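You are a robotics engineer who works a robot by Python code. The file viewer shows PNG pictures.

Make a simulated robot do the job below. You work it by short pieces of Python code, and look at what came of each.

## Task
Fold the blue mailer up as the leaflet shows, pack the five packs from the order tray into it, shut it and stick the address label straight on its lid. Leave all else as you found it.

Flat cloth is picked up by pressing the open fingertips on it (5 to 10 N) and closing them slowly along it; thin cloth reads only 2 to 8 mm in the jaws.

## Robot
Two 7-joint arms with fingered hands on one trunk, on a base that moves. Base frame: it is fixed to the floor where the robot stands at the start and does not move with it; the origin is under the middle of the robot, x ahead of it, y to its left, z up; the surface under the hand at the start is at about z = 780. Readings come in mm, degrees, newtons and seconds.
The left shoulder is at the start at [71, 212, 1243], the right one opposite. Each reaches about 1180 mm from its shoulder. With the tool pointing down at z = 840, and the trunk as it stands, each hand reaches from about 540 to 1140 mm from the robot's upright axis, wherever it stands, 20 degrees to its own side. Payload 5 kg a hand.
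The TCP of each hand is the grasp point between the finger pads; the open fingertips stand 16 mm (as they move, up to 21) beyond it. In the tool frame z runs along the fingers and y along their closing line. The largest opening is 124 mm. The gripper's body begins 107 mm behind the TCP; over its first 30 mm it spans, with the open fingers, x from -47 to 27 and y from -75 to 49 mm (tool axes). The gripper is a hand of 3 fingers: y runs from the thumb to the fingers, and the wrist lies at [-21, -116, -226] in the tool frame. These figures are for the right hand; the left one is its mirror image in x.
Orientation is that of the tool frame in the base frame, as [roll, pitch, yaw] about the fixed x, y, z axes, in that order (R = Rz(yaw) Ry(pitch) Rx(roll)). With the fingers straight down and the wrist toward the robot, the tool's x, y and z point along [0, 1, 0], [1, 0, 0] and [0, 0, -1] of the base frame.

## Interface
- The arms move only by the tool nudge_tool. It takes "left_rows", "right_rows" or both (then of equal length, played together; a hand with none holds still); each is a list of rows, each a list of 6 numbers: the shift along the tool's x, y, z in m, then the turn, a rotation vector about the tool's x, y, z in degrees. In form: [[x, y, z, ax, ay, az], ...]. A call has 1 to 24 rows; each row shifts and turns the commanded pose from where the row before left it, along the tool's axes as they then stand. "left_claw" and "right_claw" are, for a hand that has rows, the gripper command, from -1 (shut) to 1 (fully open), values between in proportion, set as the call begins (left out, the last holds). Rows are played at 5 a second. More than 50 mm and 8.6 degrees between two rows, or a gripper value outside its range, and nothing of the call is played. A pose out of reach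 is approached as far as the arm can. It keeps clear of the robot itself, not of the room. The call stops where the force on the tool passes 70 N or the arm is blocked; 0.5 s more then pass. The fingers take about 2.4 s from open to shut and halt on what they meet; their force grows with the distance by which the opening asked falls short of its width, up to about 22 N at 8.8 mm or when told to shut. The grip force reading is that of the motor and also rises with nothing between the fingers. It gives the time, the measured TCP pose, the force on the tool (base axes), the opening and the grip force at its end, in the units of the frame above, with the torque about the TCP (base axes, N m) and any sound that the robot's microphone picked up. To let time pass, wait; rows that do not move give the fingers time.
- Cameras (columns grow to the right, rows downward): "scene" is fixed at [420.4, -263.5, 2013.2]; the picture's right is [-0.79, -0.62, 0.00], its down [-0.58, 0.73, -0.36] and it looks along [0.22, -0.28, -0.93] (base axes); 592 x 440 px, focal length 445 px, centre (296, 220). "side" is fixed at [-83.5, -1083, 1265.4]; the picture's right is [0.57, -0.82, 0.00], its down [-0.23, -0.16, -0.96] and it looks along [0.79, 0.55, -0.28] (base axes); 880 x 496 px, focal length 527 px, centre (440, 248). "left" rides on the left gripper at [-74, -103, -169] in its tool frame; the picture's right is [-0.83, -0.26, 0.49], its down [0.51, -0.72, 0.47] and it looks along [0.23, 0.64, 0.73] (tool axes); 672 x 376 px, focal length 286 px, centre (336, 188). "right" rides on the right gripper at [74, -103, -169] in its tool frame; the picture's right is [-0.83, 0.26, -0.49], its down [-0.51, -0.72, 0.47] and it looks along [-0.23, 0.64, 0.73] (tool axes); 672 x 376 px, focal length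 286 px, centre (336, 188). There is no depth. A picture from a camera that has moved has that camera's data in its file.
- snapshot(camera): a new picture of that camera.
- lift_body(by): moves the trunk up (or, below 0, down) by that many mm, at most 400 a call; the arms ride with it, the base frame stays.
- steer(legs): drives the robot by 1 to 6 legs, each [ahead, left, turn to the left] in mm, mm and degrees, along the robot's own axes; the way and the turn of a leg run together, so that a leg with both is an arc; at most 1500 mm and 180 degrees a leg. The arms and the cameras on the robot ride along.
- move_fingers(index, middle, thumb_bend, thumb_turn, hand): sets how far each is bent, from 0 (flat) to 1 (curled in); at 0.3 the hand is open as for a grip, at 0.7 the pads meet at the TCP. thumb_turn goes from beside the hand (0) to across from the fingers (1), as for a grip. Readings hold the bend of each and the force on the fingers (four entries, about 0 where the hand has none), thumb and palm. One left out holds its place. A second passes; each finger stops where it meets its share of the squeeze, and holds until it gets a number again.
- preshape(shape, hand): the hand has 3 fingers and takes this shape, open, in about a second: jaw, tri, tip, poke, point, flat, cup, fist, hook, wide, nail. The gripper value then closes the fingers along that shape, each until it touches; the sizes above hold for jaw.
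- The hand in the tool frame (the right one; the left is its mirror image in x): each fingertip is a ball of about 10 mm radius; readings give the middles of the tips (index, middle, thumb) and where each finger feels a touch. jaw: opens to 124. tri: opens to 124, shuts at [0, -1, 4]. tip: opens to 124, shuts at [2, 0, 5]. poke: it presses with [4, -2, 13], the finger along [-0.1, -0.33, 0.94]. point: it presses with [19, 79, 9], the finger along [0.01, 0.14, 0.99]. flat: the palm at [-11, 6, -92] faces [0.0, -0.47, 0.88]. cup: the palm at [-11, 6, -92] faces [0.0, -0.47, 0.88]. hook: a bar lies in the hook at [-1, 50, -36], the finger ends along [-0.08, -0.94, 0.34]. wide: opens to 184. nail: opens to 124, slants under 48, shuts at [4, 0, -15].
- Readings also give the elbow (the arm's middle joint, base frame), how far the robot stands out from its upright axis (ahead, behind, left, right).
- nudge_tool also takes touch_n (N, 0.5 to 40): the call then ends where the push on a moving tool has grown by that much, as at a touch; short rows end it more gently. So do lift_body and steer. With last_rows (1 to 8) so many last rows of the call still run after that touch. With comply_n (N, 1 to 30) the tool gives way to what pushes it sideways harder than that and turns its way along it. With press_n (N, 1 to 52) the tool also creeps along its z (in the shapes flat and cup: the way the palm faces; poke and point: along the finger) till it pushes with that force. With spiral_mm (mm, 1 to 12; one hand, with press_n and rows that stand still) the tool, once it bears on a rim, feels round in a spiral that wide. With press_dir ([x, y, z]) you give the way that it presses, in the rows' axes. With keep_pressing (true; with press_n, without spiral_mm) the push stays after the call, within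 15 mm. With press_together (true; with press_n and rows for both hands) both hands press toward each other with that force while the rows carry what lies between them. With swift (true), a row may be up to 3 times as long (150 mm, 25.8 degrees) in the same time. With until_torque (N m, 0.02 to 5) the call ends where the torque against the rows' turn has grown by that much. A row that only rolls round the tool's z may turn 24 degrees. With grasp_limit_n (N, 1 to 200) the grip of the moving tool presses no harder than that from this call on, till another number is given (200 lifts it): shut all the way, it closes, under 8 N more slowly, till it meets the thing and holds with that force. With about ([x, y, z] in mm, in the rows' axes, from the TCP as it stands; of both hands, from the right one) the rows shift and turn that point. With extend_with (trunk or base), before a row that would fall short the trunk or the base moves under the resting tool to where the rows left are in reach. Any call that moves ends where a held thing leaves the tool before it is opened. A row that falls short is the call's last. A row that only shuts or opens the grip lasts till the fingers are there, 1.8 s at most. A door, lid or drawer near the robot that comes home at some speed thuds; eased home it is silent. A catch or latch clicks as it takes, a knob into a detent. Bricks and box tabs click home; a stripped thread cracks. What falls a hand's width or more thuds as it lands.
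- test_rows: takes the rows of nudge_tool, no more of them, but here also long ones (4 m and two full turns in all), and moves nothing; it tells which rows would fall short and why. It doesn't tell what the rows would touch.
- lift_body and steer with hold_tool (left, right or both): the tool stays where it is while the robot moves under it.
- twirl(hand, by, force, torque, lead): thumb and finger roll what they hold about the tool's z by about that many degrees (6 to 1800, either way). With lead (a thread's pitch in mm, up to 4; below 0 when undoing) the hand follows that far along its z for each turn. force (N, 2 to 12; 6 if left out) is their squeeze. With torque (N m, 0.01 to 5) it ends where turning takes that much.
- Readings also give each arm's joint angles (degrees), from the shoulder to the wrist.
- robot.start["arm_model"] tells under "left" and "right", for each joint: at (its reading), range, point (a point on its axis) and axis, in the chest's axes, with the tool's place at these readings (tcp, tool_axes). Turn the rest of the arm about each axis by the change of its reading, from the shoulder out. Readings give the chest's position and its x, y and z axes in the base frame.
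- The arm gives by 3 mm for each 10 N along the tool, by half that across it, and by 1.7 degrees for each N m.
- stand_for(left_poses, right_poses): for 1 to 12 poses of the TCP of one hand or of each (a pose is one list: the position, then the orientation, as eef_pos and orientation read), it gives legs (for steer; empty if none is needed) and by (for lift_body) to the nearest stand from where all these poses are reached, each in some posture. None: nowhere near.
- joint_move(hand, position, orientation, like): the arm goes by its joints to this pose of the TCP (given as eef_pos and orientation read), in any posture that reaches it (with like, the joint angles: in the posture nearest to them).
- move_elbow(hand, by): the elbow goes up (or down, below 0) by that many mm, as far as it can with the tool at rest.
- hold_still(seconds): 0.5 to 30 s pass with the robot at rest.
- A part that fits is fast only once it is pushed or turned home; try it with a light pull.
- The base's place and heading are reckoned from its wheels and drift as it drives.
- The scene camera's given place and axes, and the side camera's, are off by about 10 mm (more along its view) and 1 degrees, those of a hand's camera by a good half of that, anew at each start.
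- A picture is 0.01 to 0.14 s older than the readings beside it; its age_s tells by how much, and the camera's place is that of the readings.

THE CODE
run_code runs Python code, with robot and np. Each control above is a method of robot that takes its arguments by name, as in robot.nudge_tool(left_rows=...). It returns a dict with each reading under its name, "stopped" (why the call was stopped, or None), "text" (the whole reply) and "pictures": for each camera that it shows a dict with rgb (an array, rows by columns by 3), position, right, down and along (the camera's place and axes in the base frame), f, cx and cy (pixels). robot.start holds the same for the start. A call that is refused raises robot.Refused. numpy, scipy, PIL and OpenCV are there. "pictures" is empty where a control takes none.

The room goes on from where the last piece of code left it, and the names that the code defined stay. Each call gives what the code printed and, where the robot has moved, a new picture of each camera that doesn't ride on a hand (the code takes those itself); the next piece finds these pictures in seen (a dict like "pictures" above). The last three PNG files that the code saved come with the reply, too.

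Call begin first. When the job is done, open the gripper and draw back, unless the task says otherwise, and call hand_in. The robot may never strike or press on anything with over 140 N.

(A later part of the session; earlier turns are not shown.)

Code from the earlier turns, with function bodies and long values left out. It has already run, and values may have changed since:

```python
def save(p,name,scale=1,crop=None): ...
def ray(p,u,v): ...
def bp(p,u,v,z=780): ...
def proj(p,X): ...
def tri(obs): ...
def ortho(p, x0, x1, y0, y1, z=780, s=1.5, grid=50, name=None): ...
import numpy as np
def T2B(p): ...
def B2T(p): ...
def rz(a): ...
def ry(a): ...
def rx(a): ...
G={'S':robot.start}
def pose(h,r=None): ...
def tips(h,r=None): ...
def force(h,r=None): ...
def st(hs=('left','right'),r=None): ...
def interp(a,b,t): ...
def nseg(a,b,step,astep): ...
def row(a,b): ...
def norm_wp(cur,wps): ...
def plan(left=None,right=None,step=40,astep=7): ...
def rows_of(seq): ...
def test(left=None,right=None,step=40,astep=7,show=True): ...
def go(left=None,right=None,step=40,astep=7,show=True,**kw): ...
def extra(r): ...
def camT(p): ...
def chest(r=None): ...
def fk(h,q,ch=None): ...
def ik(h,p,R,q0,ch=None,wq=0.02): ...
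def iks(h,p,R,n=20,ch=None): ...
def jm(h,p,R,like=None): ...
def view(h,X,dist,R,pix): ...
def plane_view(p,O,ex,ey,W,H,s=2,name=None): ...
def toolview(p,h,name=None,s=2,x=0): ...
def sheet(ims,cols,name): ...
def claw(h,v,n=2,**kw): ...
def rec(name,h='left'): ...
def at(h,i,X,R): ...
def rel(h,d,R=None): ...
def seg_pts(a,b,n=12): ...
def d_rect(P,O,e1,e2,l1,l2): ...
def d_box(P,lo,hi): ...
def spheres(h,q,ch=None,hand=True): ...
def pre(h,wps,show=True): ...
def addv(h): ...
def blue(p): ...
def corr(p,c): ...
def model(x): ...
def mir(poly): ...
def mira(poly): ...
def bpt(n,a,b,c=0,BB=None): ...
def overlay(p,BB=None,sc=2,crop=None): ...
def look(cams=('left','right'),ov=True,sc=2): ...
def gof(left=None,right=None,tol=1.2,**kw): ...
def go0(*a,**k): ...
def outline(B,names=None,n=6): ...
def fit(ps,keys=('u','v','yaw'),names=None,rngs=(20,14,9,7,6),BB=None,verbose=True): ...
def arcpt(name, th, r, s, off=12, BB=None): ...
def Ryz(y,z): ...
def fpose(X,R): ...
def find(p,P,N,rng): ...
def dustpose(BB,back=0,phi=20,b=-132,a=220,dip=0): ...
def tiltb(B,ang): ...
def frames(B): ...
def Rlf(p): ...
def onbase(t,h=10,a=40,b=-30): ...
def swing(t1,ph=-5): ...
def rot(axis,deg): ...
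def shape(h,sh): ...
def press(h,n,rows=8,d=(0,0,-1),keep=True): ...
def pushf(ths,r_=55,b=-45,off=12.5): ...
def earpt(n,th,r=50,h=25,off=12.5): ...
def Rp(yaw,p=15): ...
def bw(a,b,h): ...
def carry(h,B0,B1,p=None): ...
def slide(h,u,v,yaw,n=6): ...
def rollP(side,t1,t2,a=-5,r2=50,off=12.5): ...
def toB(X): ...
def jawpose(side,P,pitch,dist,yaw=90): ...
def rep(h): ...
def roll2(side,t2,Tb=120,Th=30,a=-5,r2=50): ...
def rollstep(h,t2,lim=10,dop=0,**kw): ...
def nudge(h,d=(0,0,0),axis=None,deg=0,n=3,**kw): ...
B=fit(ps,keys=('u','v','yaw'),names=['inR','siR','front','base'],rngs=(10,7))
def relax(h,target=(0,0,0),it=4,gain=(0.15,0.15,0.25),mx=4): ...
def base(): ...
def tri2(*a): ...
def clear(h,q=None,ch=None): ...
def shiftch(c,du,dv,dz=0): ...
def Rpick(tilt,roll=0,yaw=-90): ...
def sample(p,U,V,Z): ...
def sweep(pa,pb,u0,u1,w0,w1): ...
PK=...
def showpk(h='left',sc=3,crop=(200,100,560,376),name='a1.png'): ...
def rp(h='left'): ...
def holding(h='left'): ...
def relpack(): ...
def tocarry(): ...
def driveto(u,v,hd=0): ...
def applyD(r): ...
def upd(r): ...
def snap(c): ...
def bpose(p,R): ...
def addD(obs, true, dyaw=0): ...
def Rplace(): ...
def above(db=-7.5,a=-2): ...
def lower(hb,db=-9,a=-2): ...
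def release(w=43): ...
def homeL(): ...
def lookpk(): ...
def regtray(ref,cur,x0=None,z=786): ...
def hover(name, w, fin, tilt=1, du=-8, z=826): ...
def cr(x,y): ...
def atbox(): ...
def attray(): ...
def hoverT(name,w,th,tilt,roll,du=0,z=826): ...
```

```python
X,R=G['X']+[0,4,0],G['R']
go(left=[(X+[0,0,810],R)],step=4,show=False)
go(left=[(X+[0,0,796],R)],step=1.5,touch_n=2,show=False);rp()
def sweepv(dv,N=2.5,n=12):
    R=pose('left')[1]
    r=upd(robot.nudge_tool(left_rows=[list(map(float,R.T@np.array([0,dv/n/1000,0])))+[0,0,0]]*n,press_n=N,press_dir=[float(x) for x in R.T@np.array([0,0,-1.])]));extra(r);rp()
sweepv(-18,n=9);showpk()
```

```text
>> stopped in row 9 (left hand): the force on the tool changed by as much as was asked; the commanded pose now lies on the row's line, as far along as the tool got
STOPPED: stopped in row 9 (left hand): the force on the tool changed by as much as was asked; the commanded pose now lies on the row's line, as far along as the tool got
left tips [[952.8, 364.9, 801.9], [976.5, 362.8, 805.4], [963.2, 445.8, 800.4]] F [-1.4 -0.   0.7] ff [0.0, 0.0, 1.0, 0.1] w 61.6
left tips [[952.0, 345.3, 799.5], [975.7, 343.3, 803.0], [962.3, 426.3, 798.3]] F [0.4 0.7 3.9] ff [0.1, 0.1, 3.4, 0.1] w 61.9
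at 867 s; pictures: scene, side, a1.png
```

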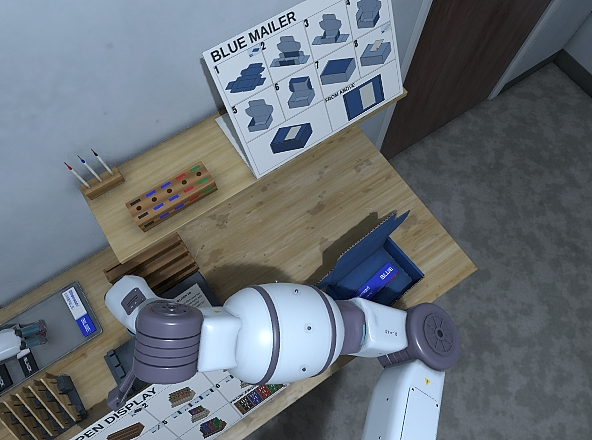

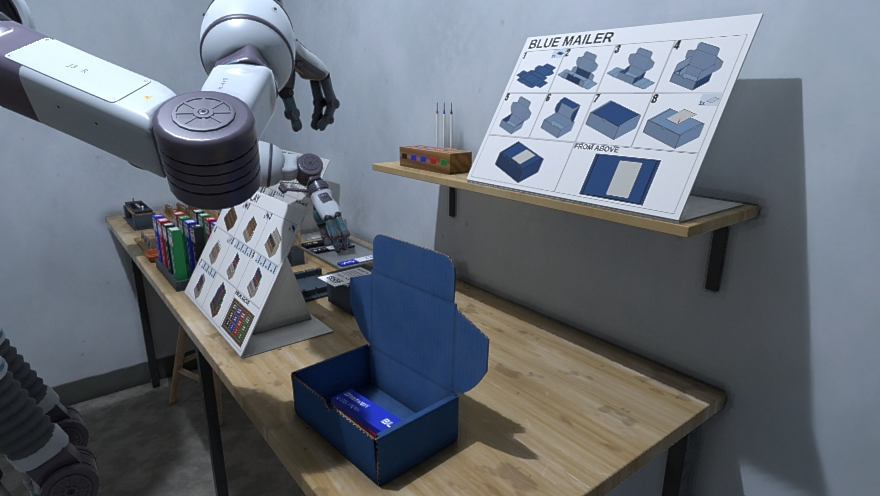

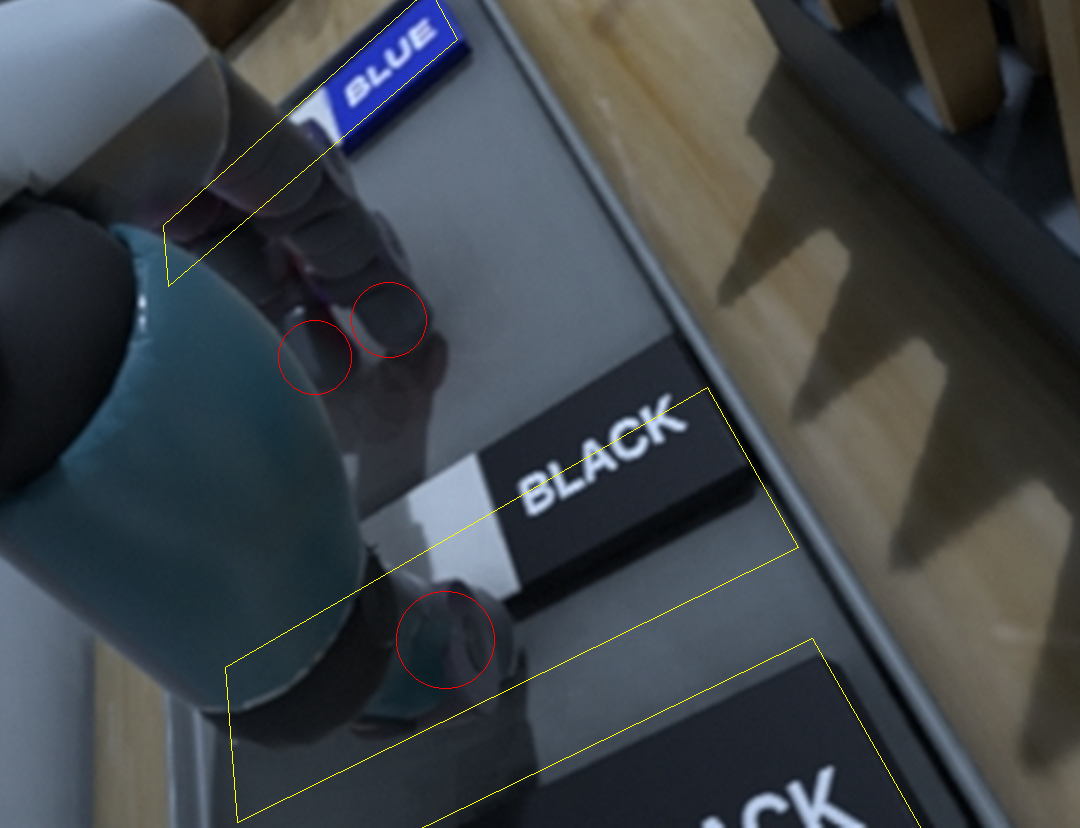

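```python
p,R=pose('left');R2=rz(-1.5)@rx(-1)@Rpick(1)
wl=[(p+[0,-20,1],R),(np.array([p[0],p[1]-45,803]),R2)];m,e=pre('left',wl);assert min(m.values())>12
go(left=wl,step=4,astep=1.5,show=False);rp()
p,_=pose('left')
go(left=[(p+[0,0,-7],R2)],step=1.2,touch_n=2.5,show=False);rp()
r=claw('left',-1,n=6,grasp_limit_n=10);extra(r);rp();print(G['S'].get('left_touch'))
G['Rg']=pose('left')[1];showpk(name='a2.png');G['pg']=G['left']
nudge('left',(0,0,20),n=4);rp();showpk()
```

```text
pre left {'pen': 170, 'shelf': 300, 'leaf': 644, 'table': 98, 'gel': 41, 'up': 76, 'div': 35, 'wall': 48} ikerr 0.0 q [ 71.  19. -62.  45.  96. -70. -82.]
left tips [[950.4, 302.4, 798.3], [974.3, 300.2, 799.0], [961.9, 383.6, 798.3]] F [-0.   0.7  0.2] ff [0.0, 0.0, 0.0, 0.0] w 61.8
   >> stopped in row 5 (left hand): the force on the tool changed by as much as was asked; the commanded pose now lies on the row's line, as far along as the tool got
STOPPED: stopped in row 5 (left hand): the force on the tool changed by as much as was asked; the commanded pose now lies on the row's line, as far along as the tool got
left tips [[950.9, 300.0, 796.2], [974.7, 297.7, 796.7], [962.3, 380.9, 796.3]] F [-0.3 -0.1  2.5] ff [0.0, 0.0, 2.0, 0.0] w 62.0
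left tips [[950.6, 321.9, 797.0], [974.6, 322.6, 797.7], [960.8, 369.0, 797.0]] F [-1.5 -0.2  2.3] ff [2.9, 2.2, 4.9, 0.0] w 22.9
[[-9.1, 12.8, 9.9], [15.0, 10.6, 9.3], [-0.3, -21.8, 8.7]]
   >> stopped in row 4 (left hand): the held thing left the tool; the commanded pose is now the measured one
left tips [[951.6, 335.6, 805.1], [976.7, 334.8, 805.5], [960.7, 352.3, 805.9]] F [0.8 0.2 0. ] ff [0.0, 0.0, 0.0, 0.1] w 0.1
at 878 s; pictures: scene, side, a2.png, a1.png
```

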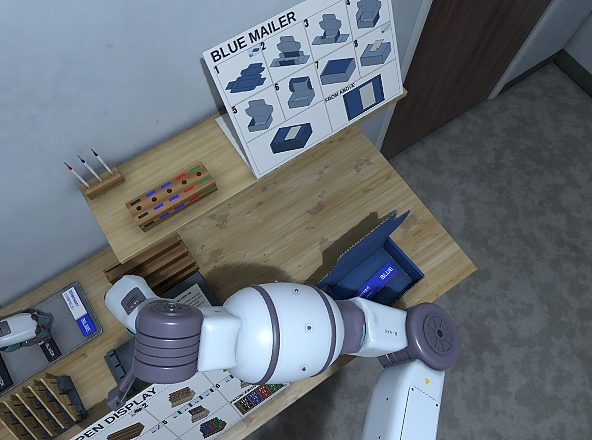

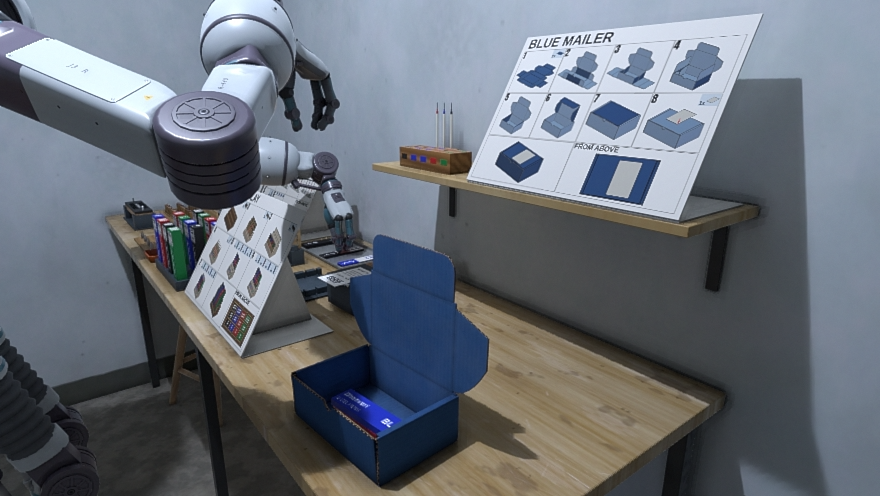

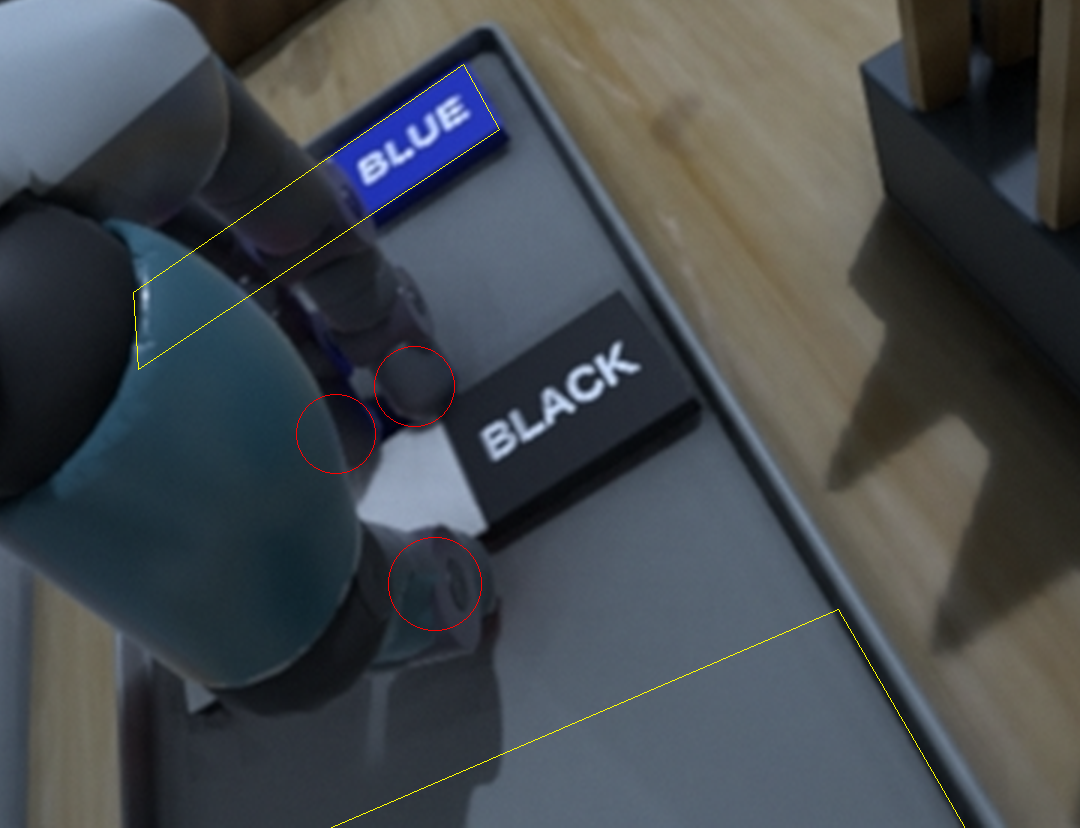

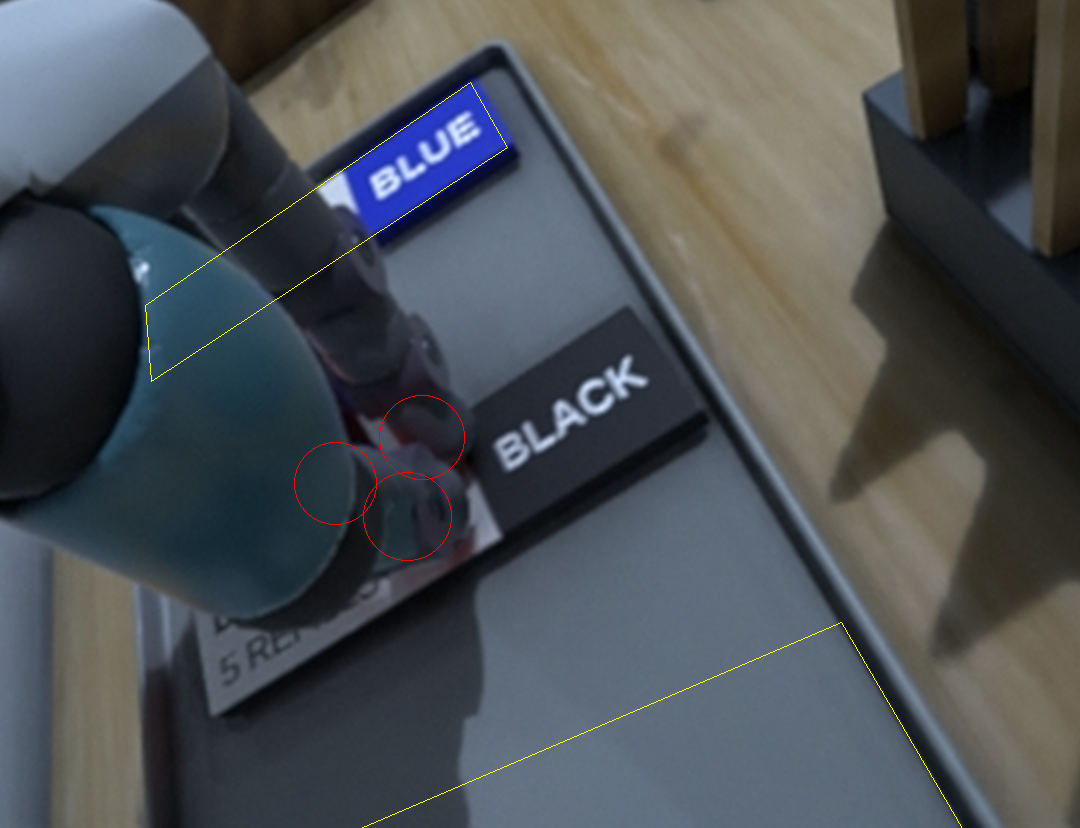

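```python
p,R=pose('left')
go(left=[(p+[0,0,50],R)],step=10,show=False,grasp_limit_n=200)
shape('left','nail')
for w in (60,46):
    r=claw('left',w/62-1,n=6);print(r['left_width'],r['left_fingertips'])
G['left']=snap('left');ortho(G['left'],870,1090,190,530,z=790,s=3,grid=20,name='o1.png');showpk()
```

```text
59.9 [[-1.4, 40.4, -5.9], [12.3, -3.3, -56.9], [-1.2, -40.7, -6.0]]
45.8 [[-2.9, 32.6, -14.7], [12.3, -3.3, -56.9], [-2.7, -33.8, -17.0]]
at 886 s; pictures: scene, side, o1.png, a1.png
```

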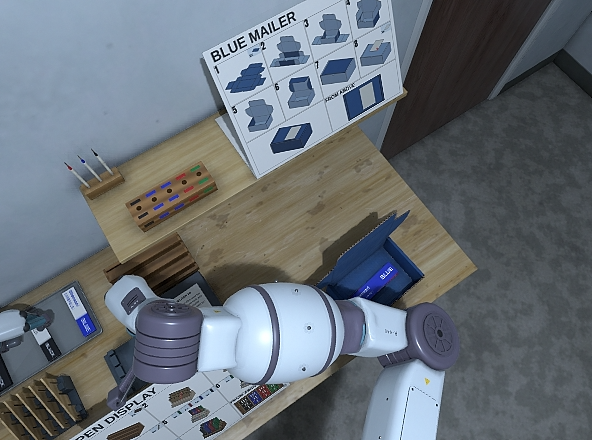

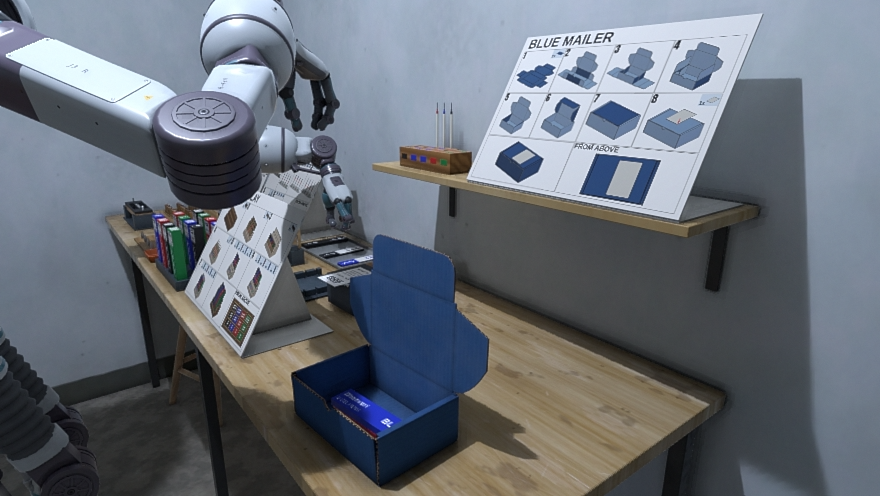

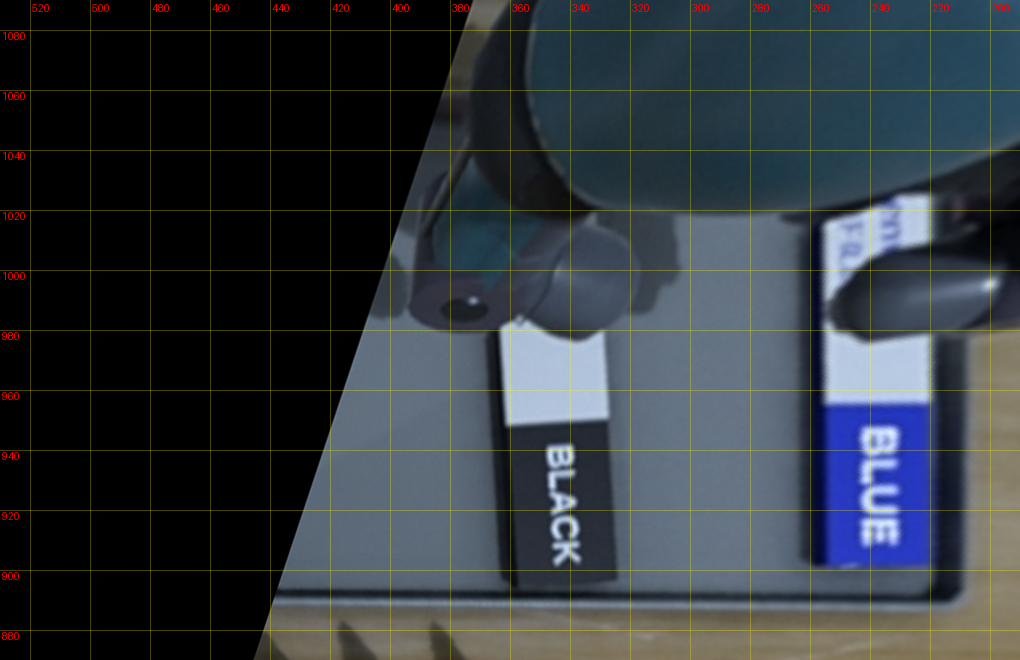

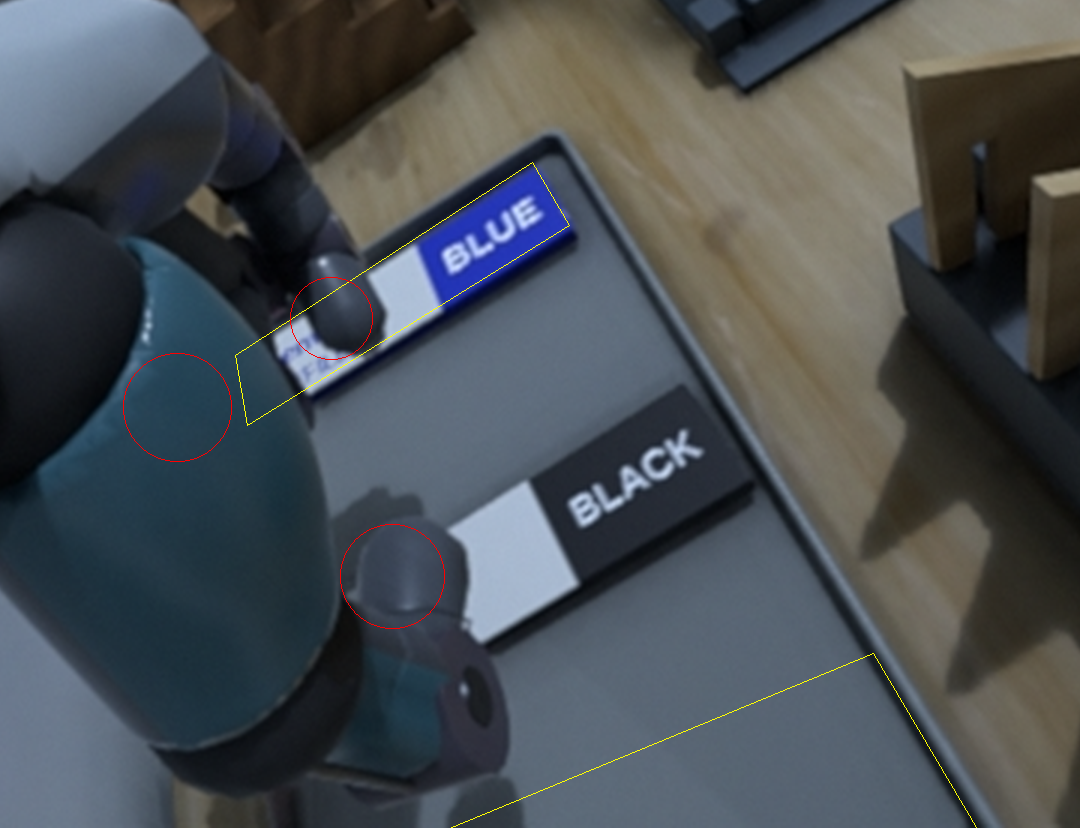

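```python
PK['wk'].update(c=(967,345.3),yaw=3.5)
def nailpick(name,dv=0):
    P=PK[name];R=rz(P['yaw'])@Rpick(0)
    X=np.array([P['c'][0],P['c'][1]+dv,0])-R@[-2.8,-0.6,-16]
    wl=[(X+[0,0,830],R),(X+[0,0,812],R)];m,e=pre('left',wl+[(X+[0,0,794],R)]);assert min(m.values())>10 and e<2
    gof(left=wl,step=10,show=False);rp()
    go(left=[(X+[0,0,801],R)],step=2,touch_n=2,show=False)
    press('left',3,rows=8,keep=False);rp();showpk(name='a2.png')
    r=upd(robot.nudge_tool(left_rows=[[0]*6]*8,left_claw=-1,grasp_limit_n=5,press_n=3));extra(r);rp();print(G['S'].get('left_touch'))
nailpick('wk');G['Rg']=pose('left')[1];G['pyaw']=3.5
nudge('left',(0,0,16),n=3);rp();showpk()
```

```text
pre left {'pen': 163, 'shelf': 287, 'leaf': 638, 'table': 72, 'gel': 44, 'up': 88, 'div': 36, 'wall': 45} ikerr 0.0 q [ 71.  17. -60.  40.  93. -68. -81.]
left tips [[968.3, 312.9, 810.0], [981.2, 349.6, 852.2], [964.5, 379.1, 812.3]] F [-0.5 -0.2 -0.7] ff [0.0, 0.1, 0.1, 0.1] w 45.8
L p [968.4 343.8 779. ] y [0.06, -1.0, 0.0] z [-0.01, -0.0, -1.0] F [-0.5  0.2  5.1] w 45.8 g 0.1 ff [4.3, 0.0, 0.0, 0.1, 0.0, 0.1] elb [ 568.  563. 1121.] q [71, 17, -60, 40, 94, -68, -80]
left tips [[968.3, 312.1, 794.5], [982.4, 348.7, 836.3], [965.3, 378.1, 796.4]] F [-1.5  0.5  5.9] ff [5.7, 0.0, 0.0, 0.0] w 44.9
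left tips [[966.2, 321.4, 794.7], [982.3, 349.0, 847.2], [964.3, 370.4, 796.0]] F [ 0.8 -0.4  3.1] ff [6.0, 0.0, 5.8, 0.0] w 28.7
[[-5.5, 15.8, -12.4], None, [-2.0, -17.6, -11.6]]
left tips [[968.4, 321.0, 809.0], [984.6, 348.6, 861.5], [966.2, 370.2, 809.9]] F [-0.8  0.8 -0.5] ff [4.3, 0.0, 4.5, 0.1] w 28.0
at 897 s; pictures: scene, side, a2.png, a1.png
```

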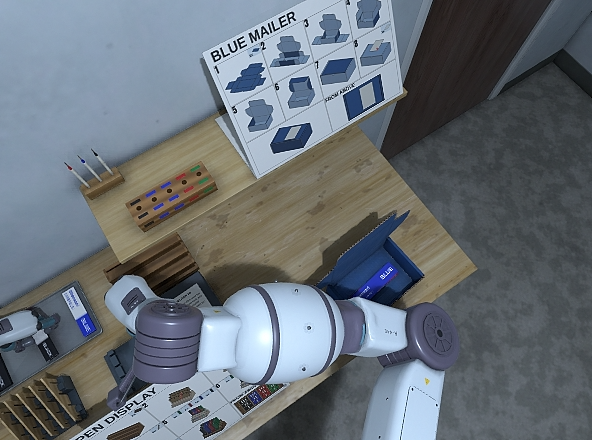

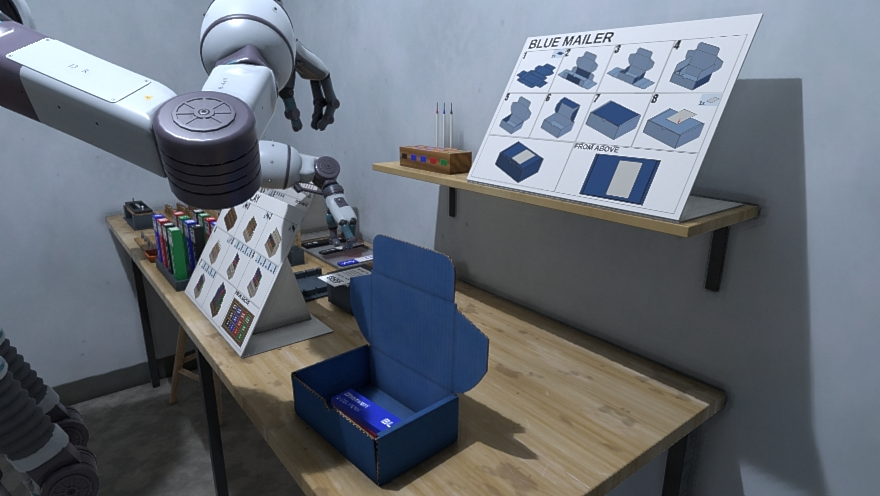

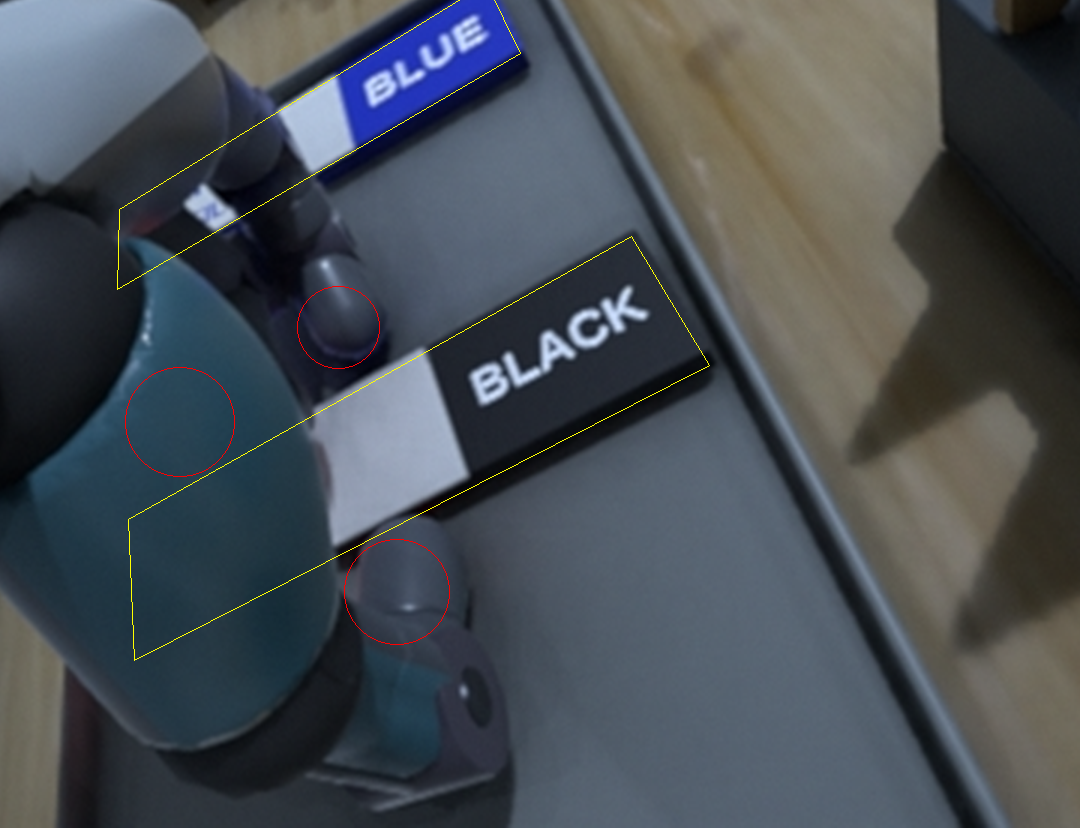

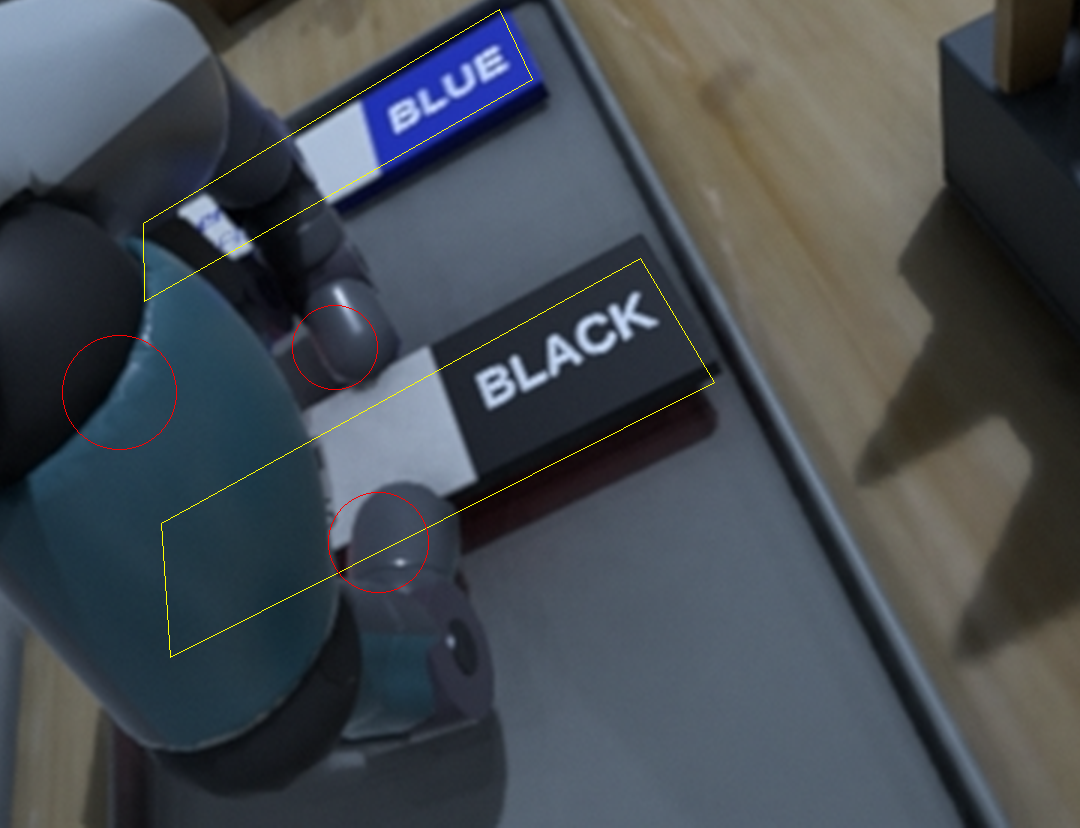

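```python
def securetest():
    w0=G['S']['left_width'];upd(robot.hold_still(seconds=6));rp()
    R=pose('left')[1];rows=[list(map(float,R.T@np.array(d)/1000))+[0,0,0] for d in ([0,0,20],[0,0,-20],[0,0,20],[0,15,0],[0,-15,0],[-15,0,0],[15,0,0],[0,0,-20])]
    r=upd(robot.nudge_tool(left_rows=rows));extra(r);upd(robot.hold_still(seconds=4));rp();print(G['S'].get('left_touch'))
securetest();showpk()
```

```text
left tips [[968.4, 321.0, 808.7], [984.6, 348.6, 861.2], [966.2, 370.2, 809.6]] F [ 0.5 -0.3 -0.2] ff [4.1, 0.0, 4.4, 0.1] w 28.0
left tips [[966.8, 320.9, 807.7], [982.9, 348.6, 860.2], [964.6, 370.2, 808.6]] F [-0.   0.4 -1.3] ff [4.2, 0.1, 4.4, 0.1] w 27.9
[[-1.6, 16.2, -9.9], None, [0.0, -18.1, -7.4]]
at 910 s; pictures: scene, side, a1.png
```

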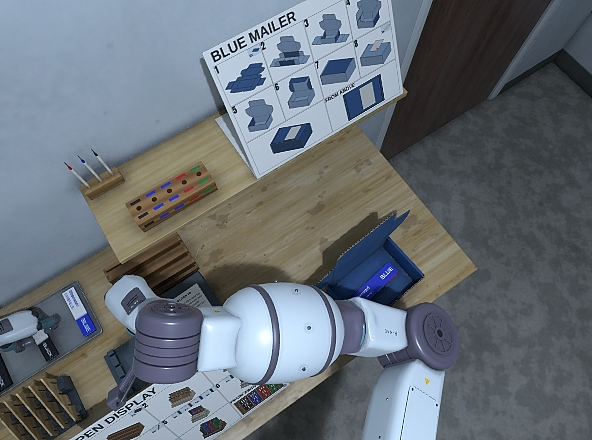

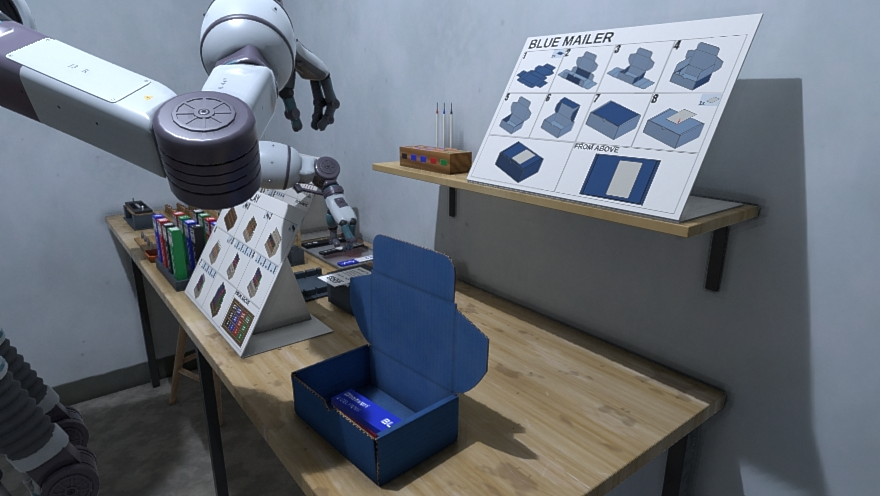

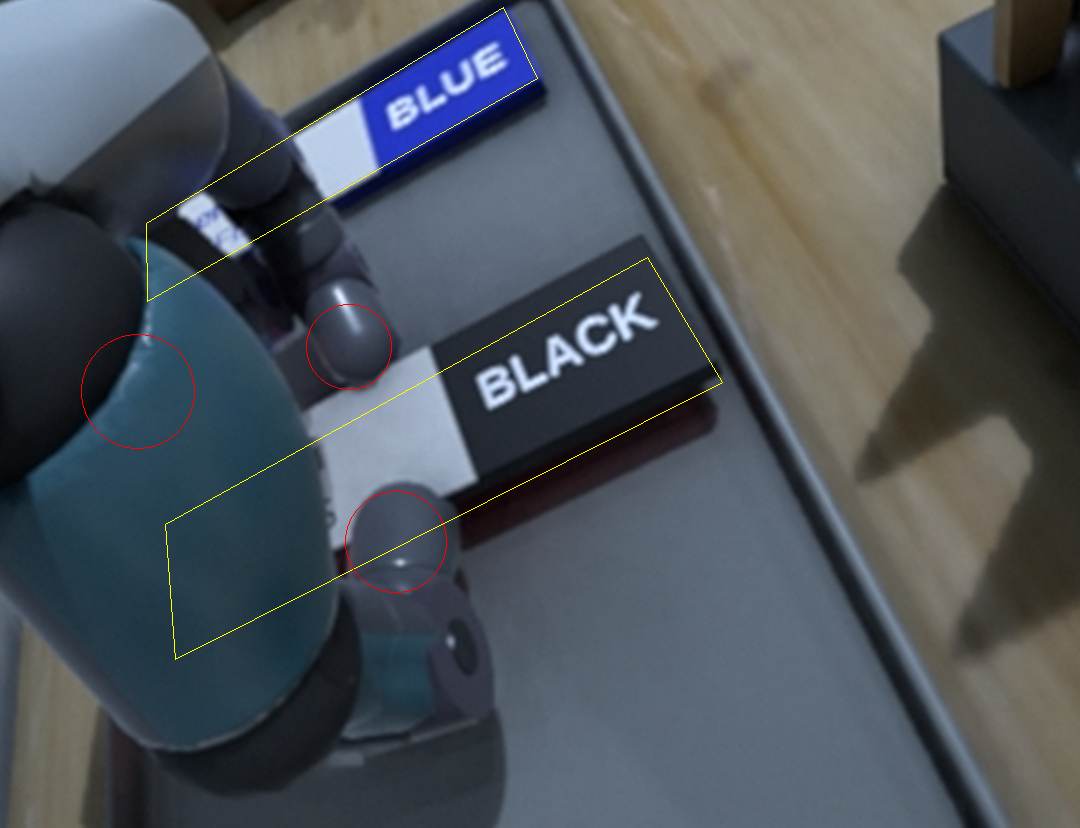

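```python
PK.pop('wk')
tocarry();assert holding()
G['wood']=False
sd=snap('scene');
def atbox():
    driveto(-105,-540)
    ps=[snap('left'),snap('right')];G['wood']=True
    Bh=fit(ps,BB=B,rngs=(40,30,20,14,9,7,6));addD((Bh['u'],Bh['v']),(B['u'],B['v']),B['yaw']-Bh['yaw'])
B.update(u=586,v=-462,yaw=4.5)
atbox();look(('left','right'));print(holding())
```

```text
pre left {'pen': 176, 'shelf': 279, 'leaf': 635, 'table': 117, 'gel': 54, 'up': 108, 'div': 75, 'wall': 44} ikerr 0.0 q [ 77.  56. -51. 132.  55. -98.  65.]
L p [ 718.8  439.8 1192.1] y [1.0, 0.06, -0.0] z [0.0, -0.01, -1.0] F [-0.  -0.3  0.4] w 27.9 g 5.1 ff [4.1, 0.0, 0.0, 0.0, 4.3, 0.1] elb [ 429.  834. 1261.] q [80, 57, -54, 132, 56, -97, 66]
holding True
base [-106.8 -538.1   -0.1] None
fit {'u': 578.8, 'v': -466.4, 'yaw': 4.4} [76, 70] 0.37
drift step [7.2 4.4] 0.07 base [ -99.6 -534.5   -0. ]
True
at 924 s; pictures: scene, side, left.png, right.png
```

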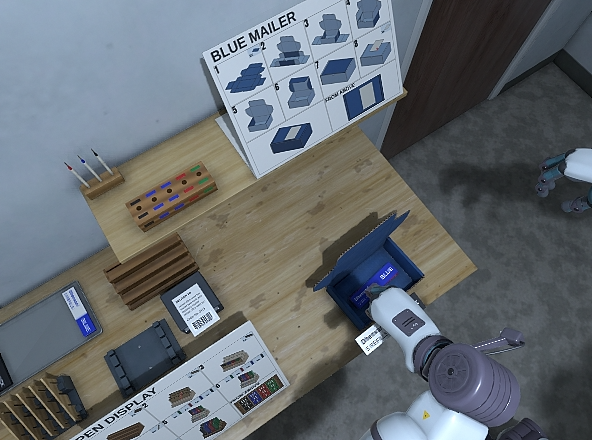

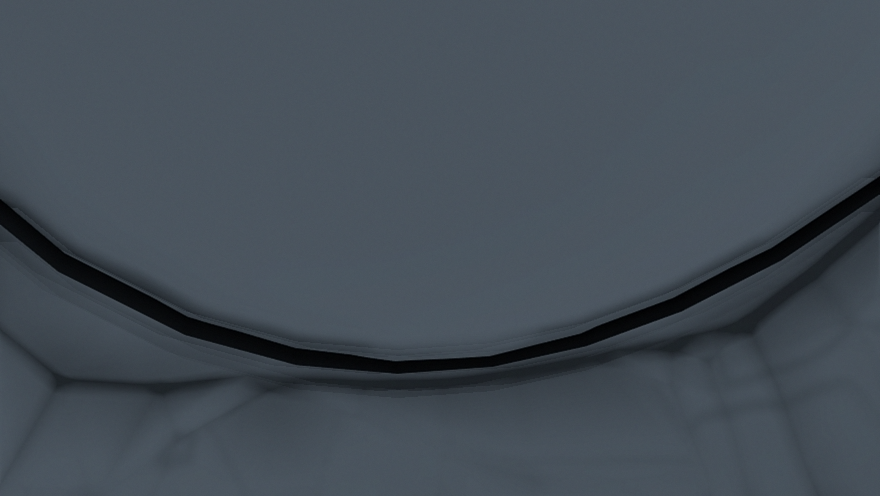

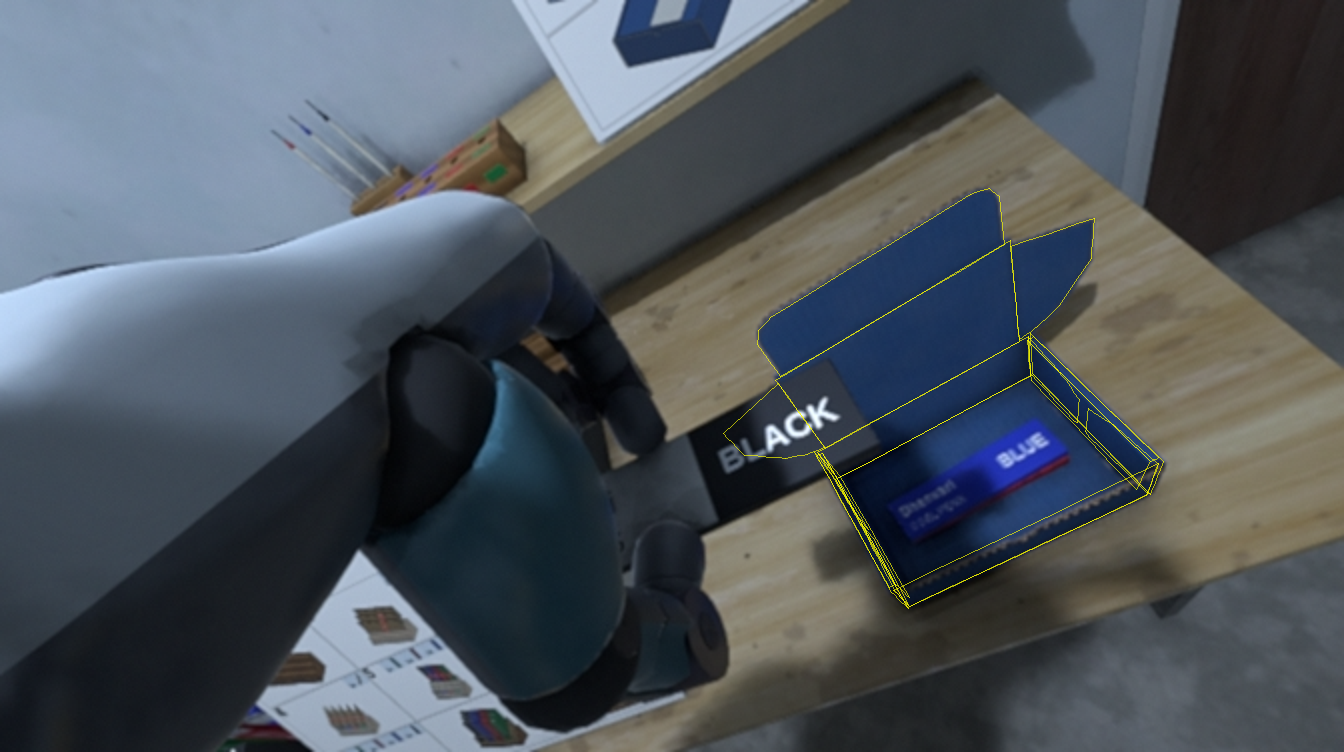

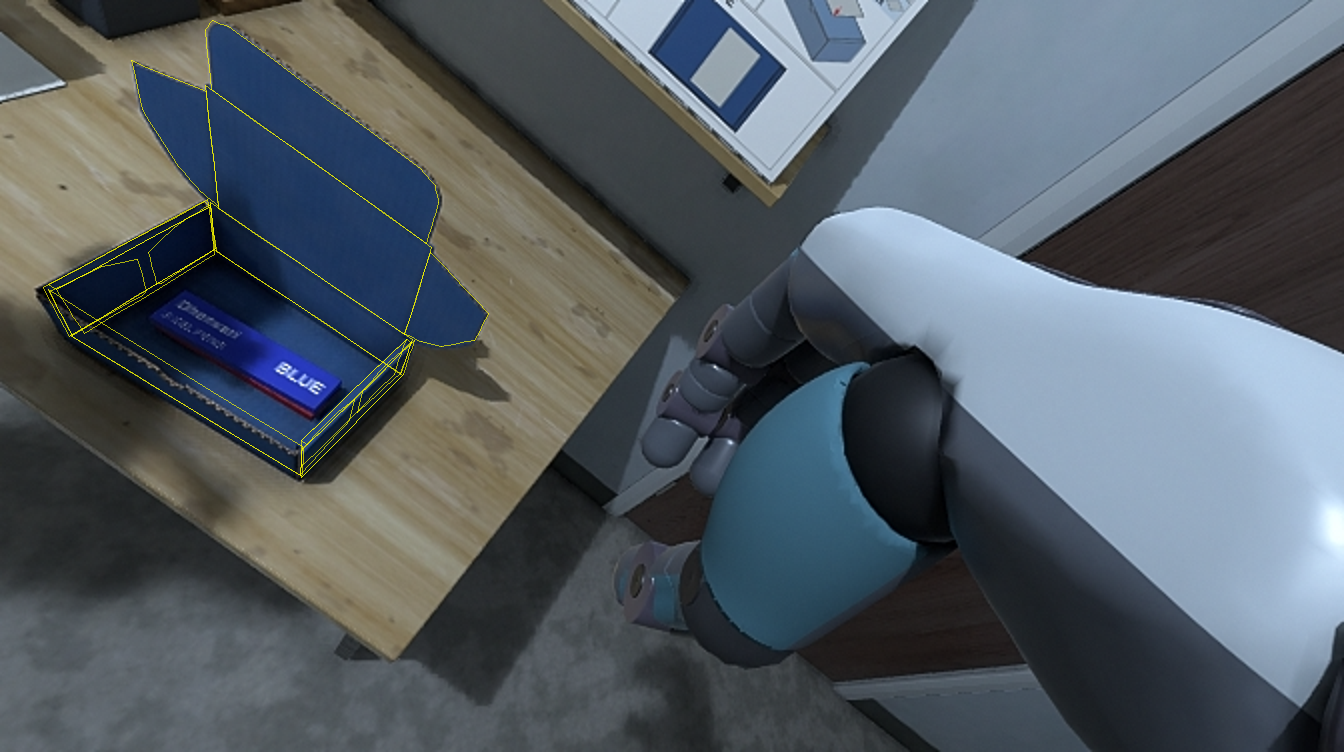

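```python
above(db=0,a=-5);lower(6,db=0,a=-5);look(('left','right'),ov=False)
```

```text
pre left {'pen': 231, 'shelf': 274, 'leaf': 283, 'table': 186, 'gel': 893, 'up': 399, 'div': 543, 'wall': 481} ikerr 0.0 q [ 66.  37. -73. 108.  25. -80.  73.]
L p [ 577.5 -463.1  893.6] y [1.0, 0.08, 0.0] z [0.0, -0.0, -1.0] F [-0.1 -0.7  0.1] w 27.9 g 5.3 ff [5.1, 0.1, 0.0, 0.0, 5.4, 0.0] elb [ 251.  -62. 1118.] q [66, 37, -73, 109, 25, -80, 73]
[-4.7 -0.4 40.6] None
   >> stopped in row 10 (left hand): the force on the tool changed by as much as was asked; the commanded pose now lies on the row's line, as far along as the tool got
STOPPED: stopped in row 10 (left hand): the force on the tool changed by as much as was asked; the commanded pose now lies on the row's line, as far along as the tool got
[-5.   1.1 23.8] stopped in row 10 (left hand): the force on the tool changed by as much as was asked; the commanded pose now lies on the row's line, as far along as the tool got
left tips [[603.8, -463.7, 820.8], [576.7, -448.9, 874.9], [555.4, -465.3, 823.3]] F [-0.1 -0.  -0.3] ff [4.6, 0.0, 4.8, 0.0] w 28.1
at 936 s; pictures: scene, side, left.png, right.png
```

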